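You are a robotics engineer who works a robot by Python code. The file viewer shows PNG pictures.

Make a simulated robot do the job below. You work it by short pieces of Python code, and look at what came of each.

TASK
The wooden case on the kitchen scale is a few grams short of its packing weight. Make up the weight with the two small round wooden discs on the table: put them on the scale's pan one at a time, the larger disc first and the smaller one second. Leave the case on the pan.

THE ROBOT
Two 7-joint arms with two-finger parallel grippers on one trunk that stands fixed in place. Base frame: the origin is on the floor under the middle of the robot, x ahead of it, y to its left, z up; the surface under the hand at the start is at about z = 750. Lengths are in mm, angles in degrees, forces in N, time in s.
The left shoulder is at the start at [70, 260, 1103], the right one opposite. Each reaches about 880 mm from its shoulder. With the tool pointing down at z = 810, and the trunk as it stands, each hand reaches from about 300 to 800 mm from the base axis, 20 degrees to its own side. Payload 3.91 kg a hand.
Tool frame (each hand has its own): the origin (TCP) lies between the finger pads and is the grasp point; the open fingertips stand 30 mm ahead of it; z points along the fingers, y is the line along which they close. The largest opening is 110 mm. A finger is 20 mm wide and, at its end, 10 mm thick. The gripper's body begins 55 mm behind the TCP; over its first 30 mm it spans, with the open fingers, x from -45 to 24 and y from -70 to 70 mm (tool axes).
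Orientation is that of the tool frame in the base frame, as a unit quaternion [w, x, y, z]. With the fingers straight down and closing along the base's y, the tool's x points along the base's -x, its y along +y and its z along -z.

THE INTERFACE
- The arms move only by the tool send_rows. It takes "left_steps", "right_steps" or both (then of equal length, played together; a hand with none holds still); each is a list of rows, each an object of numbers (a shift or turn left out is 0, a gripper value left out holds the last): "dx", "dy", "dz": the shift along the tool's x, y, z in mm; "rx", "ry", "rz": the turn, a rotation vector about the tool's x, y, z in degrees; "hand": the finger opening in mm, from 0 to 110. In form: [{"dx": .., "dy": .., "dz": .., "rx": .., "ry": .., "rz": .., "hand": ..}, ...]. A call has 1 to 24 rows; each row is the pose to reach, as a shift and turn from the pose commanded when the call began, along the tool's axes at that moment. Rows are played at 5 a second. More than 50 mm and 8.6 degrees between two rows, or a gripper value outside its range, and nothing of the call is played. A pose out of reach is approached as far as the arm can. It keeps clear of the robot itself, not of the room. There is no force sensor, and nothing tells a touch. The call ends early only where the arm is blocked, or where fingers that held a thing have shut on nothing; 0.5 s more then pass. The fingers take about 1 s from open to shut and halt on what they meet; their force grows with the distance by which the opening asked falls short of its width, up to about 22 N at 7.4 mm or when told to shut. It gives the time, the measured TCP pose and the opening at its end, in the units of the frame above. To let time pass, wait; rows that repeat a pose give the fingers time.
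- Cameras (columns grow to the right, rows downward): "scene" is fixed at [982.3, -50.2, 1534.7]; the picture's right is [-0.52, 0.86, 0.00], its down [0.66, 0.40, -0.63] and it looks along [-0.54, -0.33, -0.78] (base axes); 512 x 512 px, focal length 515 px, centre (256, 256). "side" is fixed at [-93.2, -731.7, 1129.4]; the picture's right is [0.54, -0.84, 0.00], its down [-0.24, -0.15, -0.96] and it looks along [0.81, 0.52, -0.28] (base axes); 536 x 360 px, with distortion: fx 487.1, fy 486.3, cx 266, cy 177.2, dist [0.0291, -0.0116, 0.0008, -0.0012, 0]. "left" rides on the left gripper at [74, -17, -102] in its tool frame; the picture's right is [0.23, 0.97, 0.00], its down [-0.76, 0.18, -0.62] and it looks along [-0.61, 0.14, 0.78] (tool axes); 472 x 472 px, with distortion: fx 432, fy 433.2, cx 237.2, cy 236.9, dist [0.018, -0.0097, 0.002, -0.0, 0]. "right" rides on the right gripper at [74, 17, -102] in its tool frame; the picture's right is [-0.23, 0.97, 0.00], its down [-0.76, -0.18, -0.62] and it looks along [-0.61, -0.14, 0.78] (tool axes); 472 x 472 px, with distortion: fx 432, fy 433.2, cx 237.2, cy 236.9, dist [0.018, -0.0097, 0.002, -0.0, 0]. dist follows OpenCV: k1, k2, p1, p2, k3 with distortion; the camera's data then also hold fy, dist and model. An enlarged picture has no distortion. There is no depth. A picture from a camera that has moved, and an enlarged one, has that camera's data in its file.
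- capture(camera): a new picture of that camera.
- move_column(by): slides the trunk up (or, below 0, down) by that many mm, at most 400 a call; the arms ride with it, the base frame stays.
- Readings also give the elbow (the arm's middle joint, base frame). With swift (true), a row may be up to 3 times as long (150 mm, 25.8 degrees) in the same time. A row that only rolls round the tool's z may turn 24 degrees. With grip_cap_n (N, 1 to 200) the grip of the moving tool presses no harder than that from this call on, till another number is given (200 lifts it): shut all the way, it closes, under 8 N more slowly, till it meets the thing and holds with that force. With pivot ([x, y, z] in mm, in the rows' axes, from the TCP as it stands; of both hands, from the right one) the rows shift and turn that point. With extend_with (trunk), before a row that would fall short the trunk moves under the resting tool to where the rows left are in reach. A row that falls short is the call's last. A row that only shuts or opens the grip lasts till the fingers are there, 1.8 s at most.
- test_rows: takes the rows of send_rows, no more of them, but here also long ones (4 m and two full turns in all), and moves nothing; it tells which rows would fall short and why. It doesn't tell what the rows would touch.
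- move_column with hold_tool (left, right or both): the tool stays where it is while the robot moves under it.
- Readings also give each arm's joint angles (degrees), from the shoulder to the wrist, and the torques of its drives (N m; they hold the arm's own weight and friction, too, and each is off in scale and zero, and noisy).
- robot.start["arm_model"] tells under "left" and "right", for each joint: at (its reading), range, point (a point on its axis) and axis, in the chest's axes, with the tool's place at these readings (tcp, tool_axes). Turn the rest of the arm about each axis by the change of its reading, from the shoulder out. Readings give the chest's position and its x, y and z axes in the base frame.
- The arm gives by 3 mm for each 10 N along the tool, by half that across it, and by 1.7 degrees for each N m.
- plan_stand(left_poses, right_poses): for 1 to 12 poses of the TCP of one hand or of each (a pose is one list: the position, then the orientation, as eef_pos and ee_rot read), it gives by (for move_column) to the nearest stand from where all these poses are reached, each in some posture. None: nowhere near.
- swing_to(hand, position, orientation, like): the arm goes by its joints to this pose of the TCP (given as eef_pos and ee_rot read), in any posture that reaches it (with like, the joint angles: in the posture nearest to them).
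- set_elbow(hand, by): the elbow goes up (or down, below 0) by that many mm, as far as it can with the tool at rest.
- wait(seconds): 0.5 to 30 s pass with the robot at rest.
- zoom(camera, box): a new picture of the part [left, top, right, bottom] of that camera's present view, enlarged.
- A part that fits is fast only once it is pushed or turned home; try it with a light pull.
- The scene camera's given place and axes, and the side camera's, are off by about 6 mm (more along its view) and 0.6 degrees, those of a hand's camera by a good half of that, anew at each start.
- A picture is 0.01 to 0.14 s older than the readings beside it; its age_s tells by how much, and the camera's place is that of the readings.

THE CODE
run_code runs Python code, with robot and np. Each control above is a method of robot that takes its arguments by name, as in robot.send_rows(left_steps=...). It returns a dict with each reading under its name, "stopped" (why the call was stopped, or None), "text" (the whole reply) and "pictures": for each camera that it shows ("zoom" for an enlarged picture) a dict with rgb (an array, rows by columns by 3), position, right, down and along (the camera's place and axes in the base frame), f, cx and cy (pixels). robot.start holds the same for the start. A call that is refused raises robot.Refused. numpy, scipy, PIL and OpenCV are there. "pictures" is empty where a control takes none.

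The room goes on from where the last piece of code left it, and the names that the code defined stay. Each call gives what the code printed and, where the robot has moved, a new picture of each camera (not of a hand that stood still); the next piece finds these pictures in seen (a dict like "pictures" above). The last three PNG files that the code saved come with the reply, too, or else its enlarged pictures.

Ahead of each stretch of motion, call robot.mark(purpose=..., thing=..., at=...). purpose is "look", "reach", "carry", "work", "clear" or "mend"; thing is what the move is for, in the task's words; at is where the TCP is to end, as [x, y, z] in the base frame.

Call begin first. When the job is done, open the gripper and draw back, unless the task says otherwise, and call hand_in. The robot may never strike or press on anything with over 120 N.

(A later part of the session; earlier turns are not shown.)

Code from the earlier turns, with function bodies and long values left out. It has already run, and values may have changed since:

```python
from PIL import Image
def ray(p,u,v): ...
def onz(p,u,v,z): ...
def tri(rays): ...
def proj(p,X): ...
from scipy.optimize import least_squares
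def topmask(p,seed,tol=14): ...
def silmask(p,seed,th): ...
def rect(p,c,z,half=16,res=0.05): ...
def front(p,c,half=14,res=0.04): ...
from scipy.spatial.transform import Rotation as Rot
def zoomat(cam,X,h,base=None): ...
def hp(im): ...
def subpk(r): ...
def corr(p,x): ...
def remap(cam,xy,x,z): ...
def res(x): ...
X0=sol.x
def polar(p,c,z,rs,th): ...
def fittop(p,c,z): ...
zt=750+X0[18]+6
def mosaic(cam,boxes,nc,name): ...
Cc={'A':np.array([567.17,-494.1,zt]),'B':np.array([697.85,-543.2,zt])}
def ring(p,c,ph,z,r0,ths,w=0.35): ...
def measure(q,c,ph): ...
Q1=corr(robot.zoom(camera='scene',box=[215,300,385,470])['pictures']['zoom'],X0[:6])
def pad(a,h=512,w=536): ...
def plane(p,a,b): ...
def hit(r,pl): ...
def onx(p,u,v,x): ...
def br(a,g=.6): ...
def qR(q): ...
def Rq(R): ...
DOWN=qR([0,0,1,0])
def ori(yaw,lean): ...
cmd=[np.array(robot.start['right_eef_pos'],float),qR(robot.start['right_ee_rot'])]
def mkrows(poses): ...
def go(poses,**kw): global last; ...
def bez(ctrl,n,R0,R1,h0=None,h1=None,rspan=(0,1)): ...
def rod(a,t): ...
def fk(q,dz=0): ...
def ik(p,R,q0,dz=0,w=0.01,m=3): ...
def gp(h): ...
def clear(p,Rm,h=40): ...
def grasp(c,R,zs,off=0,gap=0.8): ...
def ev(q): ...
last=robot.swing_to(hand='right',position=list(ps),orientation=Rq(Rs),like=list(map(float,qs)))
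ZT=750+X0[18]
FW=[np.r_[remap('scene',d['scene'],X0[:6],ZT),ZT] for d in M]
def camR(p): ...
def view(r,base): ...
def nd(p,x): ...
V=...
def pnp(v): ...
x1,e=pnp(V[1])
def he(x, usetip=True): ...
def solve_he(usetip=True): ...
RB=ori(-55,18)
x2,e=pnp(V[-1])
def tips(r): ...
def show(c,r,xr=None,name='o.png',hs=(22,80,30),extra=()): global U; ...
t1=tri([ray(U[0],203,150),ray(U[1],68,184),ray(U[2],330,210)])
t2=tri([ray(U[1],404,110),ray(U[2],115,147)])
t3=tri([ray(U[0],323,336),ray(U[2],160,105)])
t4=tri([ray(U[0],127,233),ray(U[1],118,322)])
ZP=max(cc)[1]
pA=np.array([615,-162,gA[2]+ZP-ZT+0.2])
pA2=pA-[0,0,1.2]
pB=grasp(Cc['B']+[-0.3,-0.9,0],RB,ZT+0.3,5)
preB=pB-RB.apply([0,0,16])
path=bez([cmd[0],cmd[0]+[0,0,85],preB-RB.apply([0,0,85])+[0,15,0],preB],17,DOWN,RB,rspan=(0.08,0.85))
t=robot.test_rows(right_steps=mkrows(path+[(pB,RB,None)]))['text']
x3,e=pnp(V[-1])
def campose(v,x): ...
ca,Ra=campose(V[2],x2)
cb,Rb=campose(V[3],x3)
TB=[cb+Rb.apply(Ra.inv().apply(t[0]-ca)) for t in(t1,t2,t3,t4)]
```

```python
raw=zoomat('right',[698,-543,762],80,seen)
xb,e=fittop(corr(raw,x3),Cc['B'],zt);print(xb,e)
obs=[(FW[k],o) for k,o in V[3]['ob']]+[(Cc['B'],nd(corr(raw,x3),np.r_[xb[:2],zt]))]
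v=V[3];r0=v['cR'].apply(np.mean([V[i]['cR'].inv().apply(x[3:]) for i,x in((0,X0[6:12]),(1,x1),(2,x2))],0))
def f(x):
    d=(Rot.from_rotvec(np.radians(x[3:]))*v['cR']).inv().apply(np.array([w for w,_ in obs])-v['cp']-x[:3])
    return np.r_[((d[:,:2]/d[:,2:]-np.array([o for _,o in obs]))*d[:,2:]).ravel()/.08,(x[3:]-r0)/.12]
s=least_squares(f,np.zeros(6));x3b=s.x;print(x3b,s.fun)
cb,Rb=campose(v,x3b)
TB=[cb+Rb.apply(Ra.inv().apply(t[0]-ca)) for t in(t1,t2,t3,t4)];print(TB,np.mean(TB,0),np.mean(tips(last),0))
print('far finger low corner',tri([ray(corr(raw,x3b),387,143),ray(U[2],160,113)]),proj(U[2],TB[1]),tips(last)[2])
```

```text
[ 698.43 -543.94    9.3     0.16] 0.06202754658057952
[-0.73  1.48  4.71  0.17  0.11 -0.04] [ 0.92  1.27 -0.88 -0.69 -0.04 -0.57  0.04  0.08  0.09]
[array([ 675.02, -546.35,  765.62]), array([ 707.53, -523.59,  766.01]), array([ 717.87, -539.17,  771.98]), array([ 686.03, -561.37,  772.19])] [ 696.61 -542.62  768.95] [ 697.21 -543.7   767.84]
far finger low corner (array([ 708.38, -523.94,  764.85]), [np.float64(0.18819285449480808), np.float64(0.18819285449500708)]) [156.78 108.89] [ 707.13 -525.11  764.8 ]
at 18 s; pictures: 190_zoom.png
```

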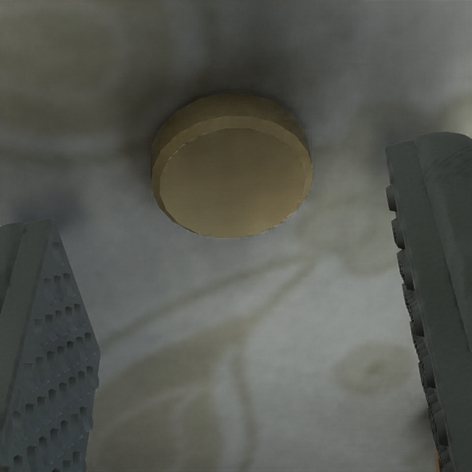

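```python
gB=cmd[0]+[3.3,-4.2,-15.3]
robot.mark(purpose='reach',thing='smaller disc',at=list(map(float,gB)))
go(bez([cmd[0],gB],3,RB,RB)+[(gB,RB,0)],grip_cap_n=10)
rB=last
show([698,-543,756],last,x3b)
```

```text
stopped None t 20.2 pos [694.0, -541.3, 782.3] cmd [ 695.42 -540.55  782.03] rot err [-0.11 -0.11 -0.14] gap 19.7 
 q [86.9, 25.0, -121.7, 19.9, -63.8, 14.6, 148.7] tau [17.79, 1.12, 3.93, -3.01, 0.41, -0.13, 0.03] elbow [422.3, -398.4, 1066.9]
[array([297., 197.]), array([163., 182.]), array([282., 305.]), array([146., 291.])]
[array([130., 242.]), array([174., 382.]), array([294., 207.]), array([326., 352.])]
[array([246., 223.]), array([347., 191.]), array([211., 178.]), array([310., 147.])]
at 20 s; pictures: scene, right, side, o.png
```

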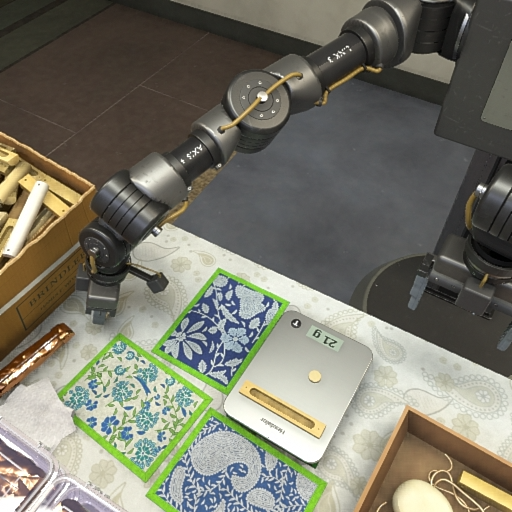

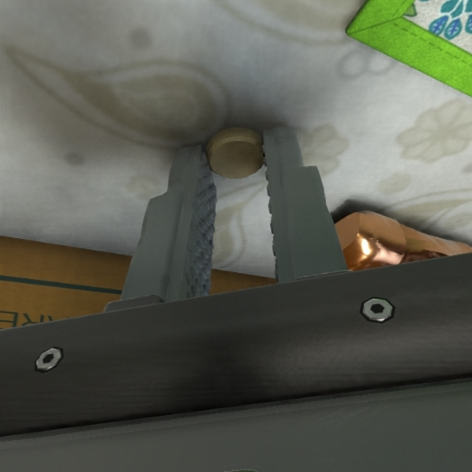

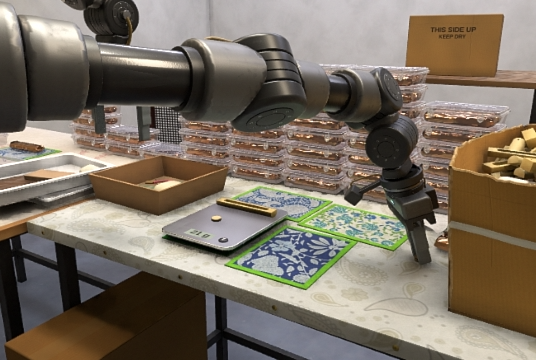

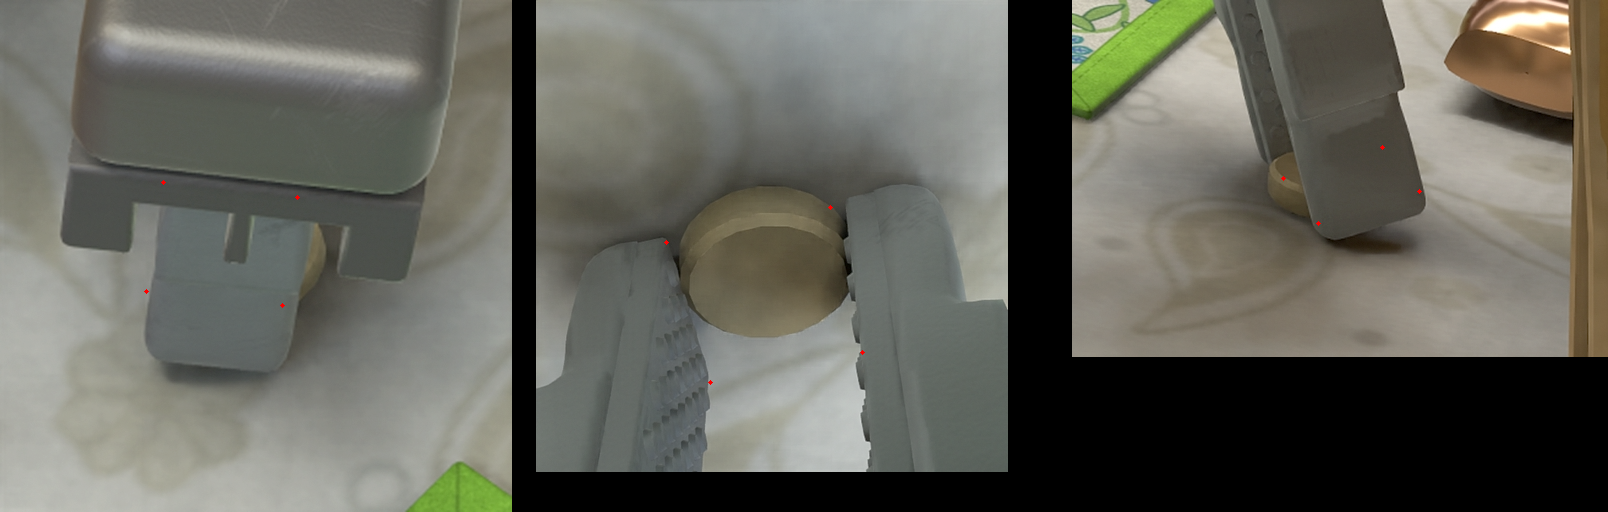

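```python
RP=ori(-15,18);ppB=grasp([619,-211],RP,0,5);ppB[2]=gB[2]+ZP-ZT-0.3
path=bez([cmd[0],cmd[0]+[-10,14,95],ppB+[0,0,80],ppB],16,RB,RP,rspan=(0.2,0.92))
print([round(clear(p,R.as_matrix())) for p,R,_ in path])
t=robot.test_rows(right_steps=mkrows(path))['text'];print(t);assert 'every row' in t
robot.mark(purpose='carry',thing='smaller disc',at=list(map(float,ppB)))
go(path)
show([619,-205,774],last,x3b,hs=(30,80,45))
```

```text
[24, 26, 35, 53, 76, 101, 131, 162, 195, 227, 257, 283, 305, 320, 326, 327]
every row is in reach
stopped None t 23.9 pos [615.0, -210.0, 804.2] cmd [ 614.64 -209.83  803.14] rot err [ 0.05 -0.   -0.11] gap 19.7 
 q [95.0, 23.6, -108.1, 89.9, -71.2, -13.2, 170.9] tau [15.96, -0.51, 8.37, -0.95, 0.25, -0.13, -0.08] elbow [425.5, -386.4, 1123.2]
Traceback (most recent call last):
  File "code28", line 8, in <module>
    show([619,-205,774],last,x3b,hs=(30,80,45))
    ~~~~^^^^^^^^^^^^^^^^^^^^^^^^^^^^^^^^^^^^^^^
  File "code20", line 8, in show
    U=[corr(zoomat('scene',c,hs[0]),X0[:6]),corr(zoomat('right',c,hs[1],seen),xr if xr is not None else np.zeros(6)),corr(zoomat('side',c,hs[2]),X0[12:18])]
                                            ~~~~^^^^^^^^^^^^^^^^^^^^^^^^^^^^^^^^^^^^^^^^^^^^^^^^^^^^^^^^^^^^^^^^^^^^
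  File "code6", line 21, in corr
    R=Rot.from_rotvec(np.radians(x[3:6])).as_matrix();q=dict(p)
                                                        ~~~~^^^
TypeError: 'NoneType' object is not iterable
at 24 s; pictures: scene, right, side, 198_zoom.png
```

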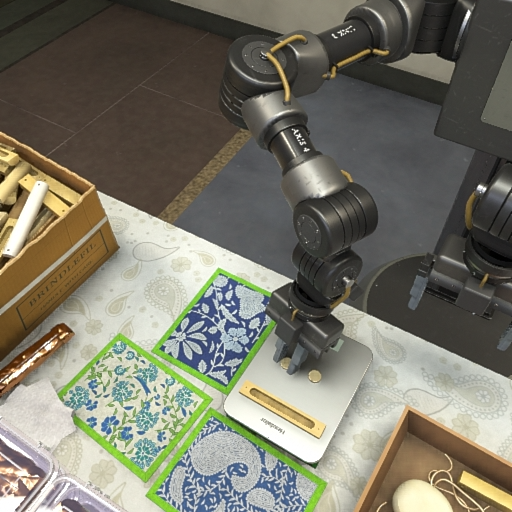

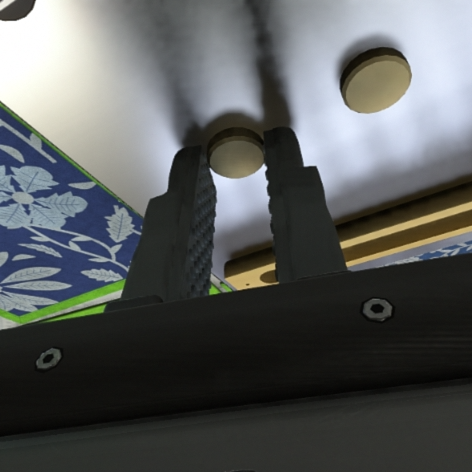

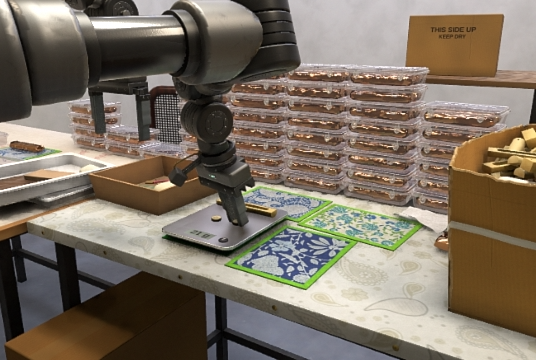

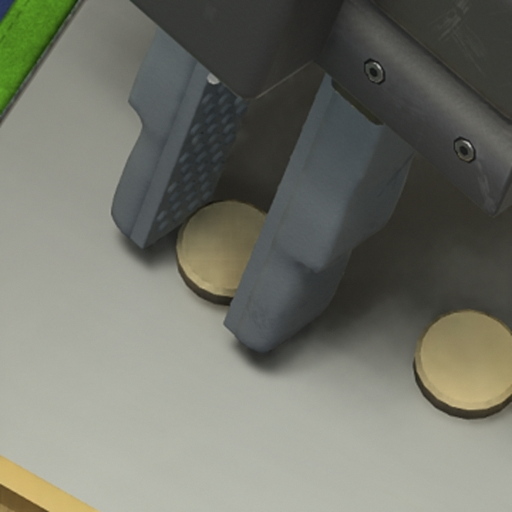

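```python
show([610,-205,774],last,x3b,hs=(30,100,45))
```

```text
[array([185., 234.]), array([116., 281.]), array([260., 302.]), array([191., 350.])]
[array([145., 267.]), array([181., 380.]), array([277., 238.]), array([304., 356.])]
[array([293., 185.]), array([337., 153.]), array([255., 169.]), array([299., 137.])]
at 24 s; pictures: o.png
```

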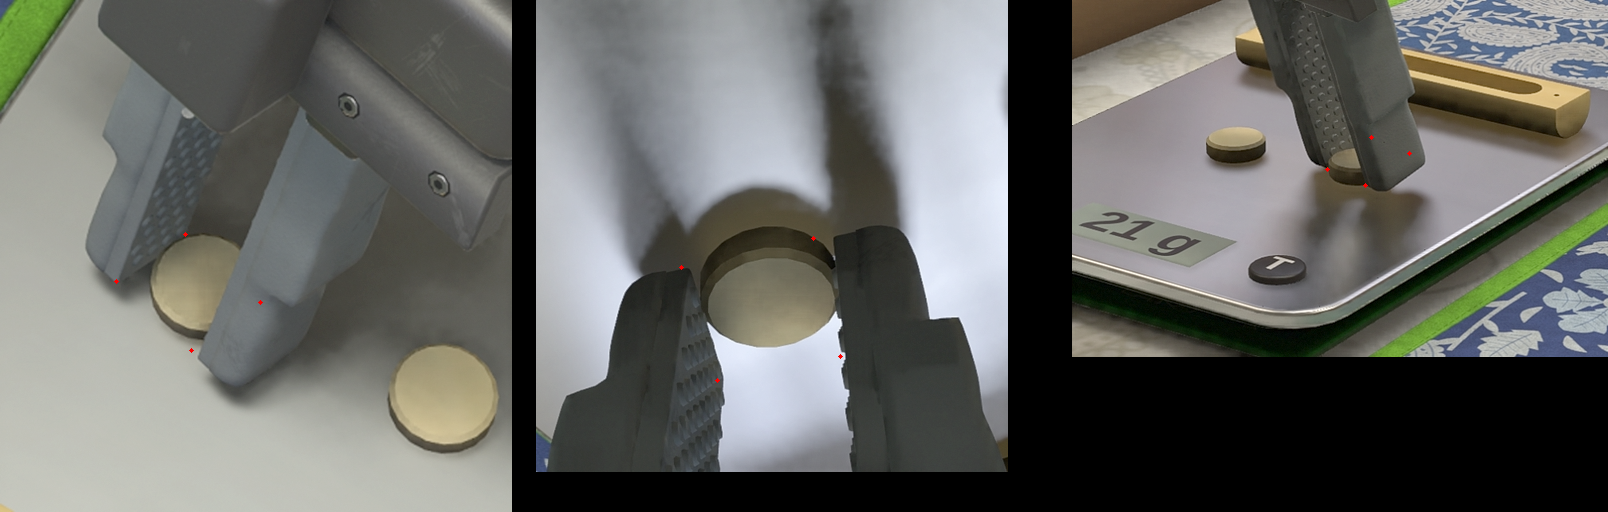

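```python
pd=ppB-[0,0,0.8]
end=np.array([590,-270,920.])
path=bez([pd,pd+[-8,0,70],end],7,RP,ori(-5,12),rspan=(0.15,1))
path=[(p,R,h) for (p,R,_),h in zip(path,(34,34,45,65,80,80,80))]
t=robot.test_rows(right_steps=mkrows([(pd,RP,34)]+path))['text'];print(t);assert 'every row' in t
go([(pd,RP,None),(pd,RP,34)])
robot.mark(purpose='clear',thing='smaller disc',at=list(map(float,end)))
go(path)
E1=corr(robot.zoom(camera='scene',box=[215,300,385,470])['pictures']['zoom'],X0[:6])
E2=corr(robot.zoom(camera='side',box=[155,175,295,269])['pictures']['zoom'],X0[12:18])
Image.fromarray(np.hstack([pad(Q1['rgb']),pad(E1['rgb']),pad(E2['rgb'])])).save('end.png')
```

```text
every row is in reach
stopped None t 24.8 pos [614.6, -209.4, 803.4] cmd [ 614.64 -209.83  802.34] rot err [ 0.05 -0.   -0.11] gap 33.9 
 q [94.9, 23.7, -108.1, 89.9, -71.1, -13.3, 170.9] tau [16.11, 0.46, 8.41, -0.47, 0.17, -0.18, 0.02] elbow [425.5, -386.4, 1123.2]
stopped None t 26.6 pos [588.6, -269.9, 919.4] cmd [ 590. -270.  920.] rot err [-0.26  0.06  0.33] gap 80.6 
 q [112.3, 33.0, -112.7, 97.3, -72.9, 6.2, 158.7] tau [15.33, -1.86, 8.57, -1.79, 0.18, -0.03, 0.04] elbow [384.1, -444.9, 1215.6]
at 27 s; pictures: scene, right, side, end.png
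```

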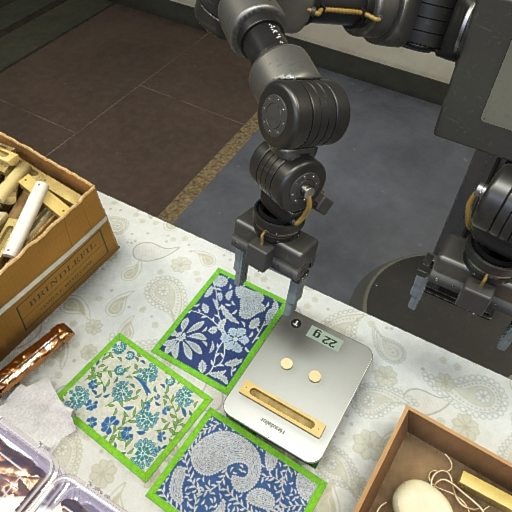

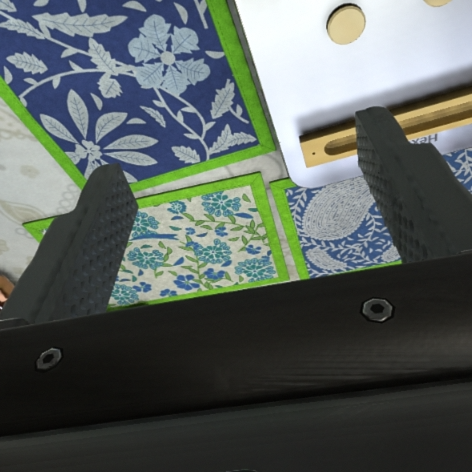

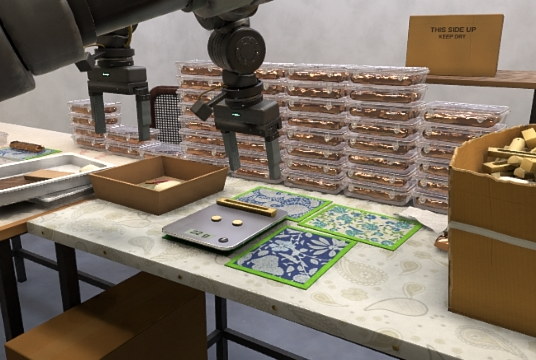

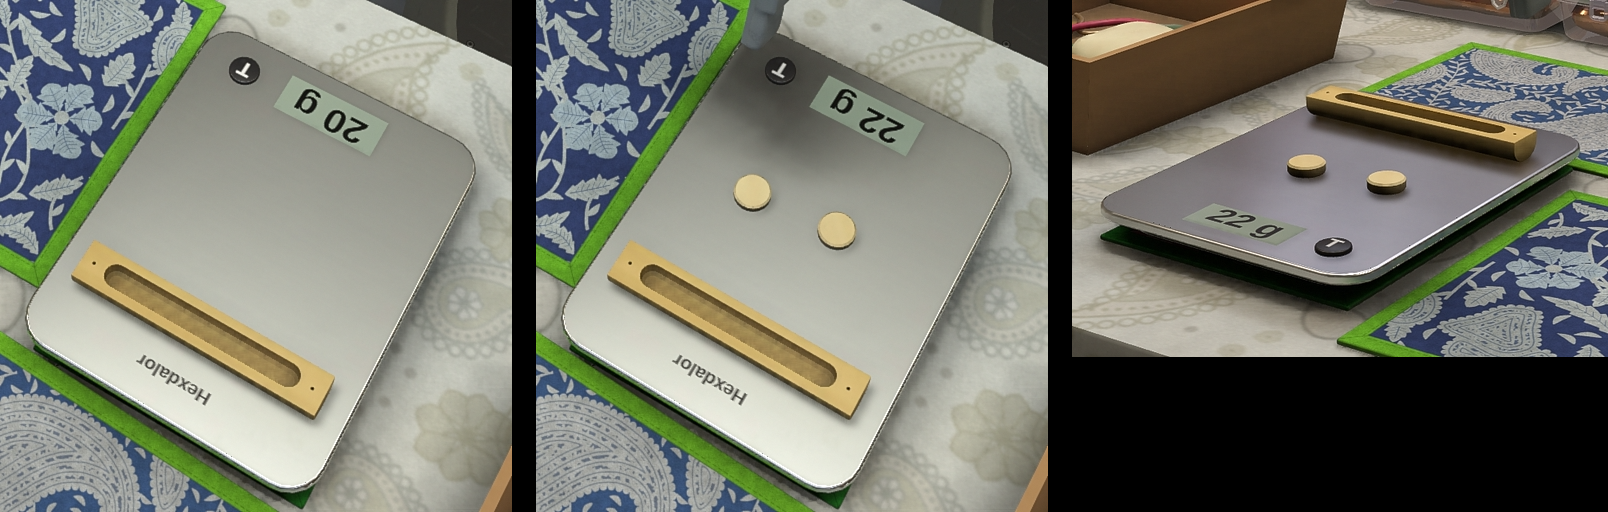

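Request:
hand_in()

```text
Handed in.
```

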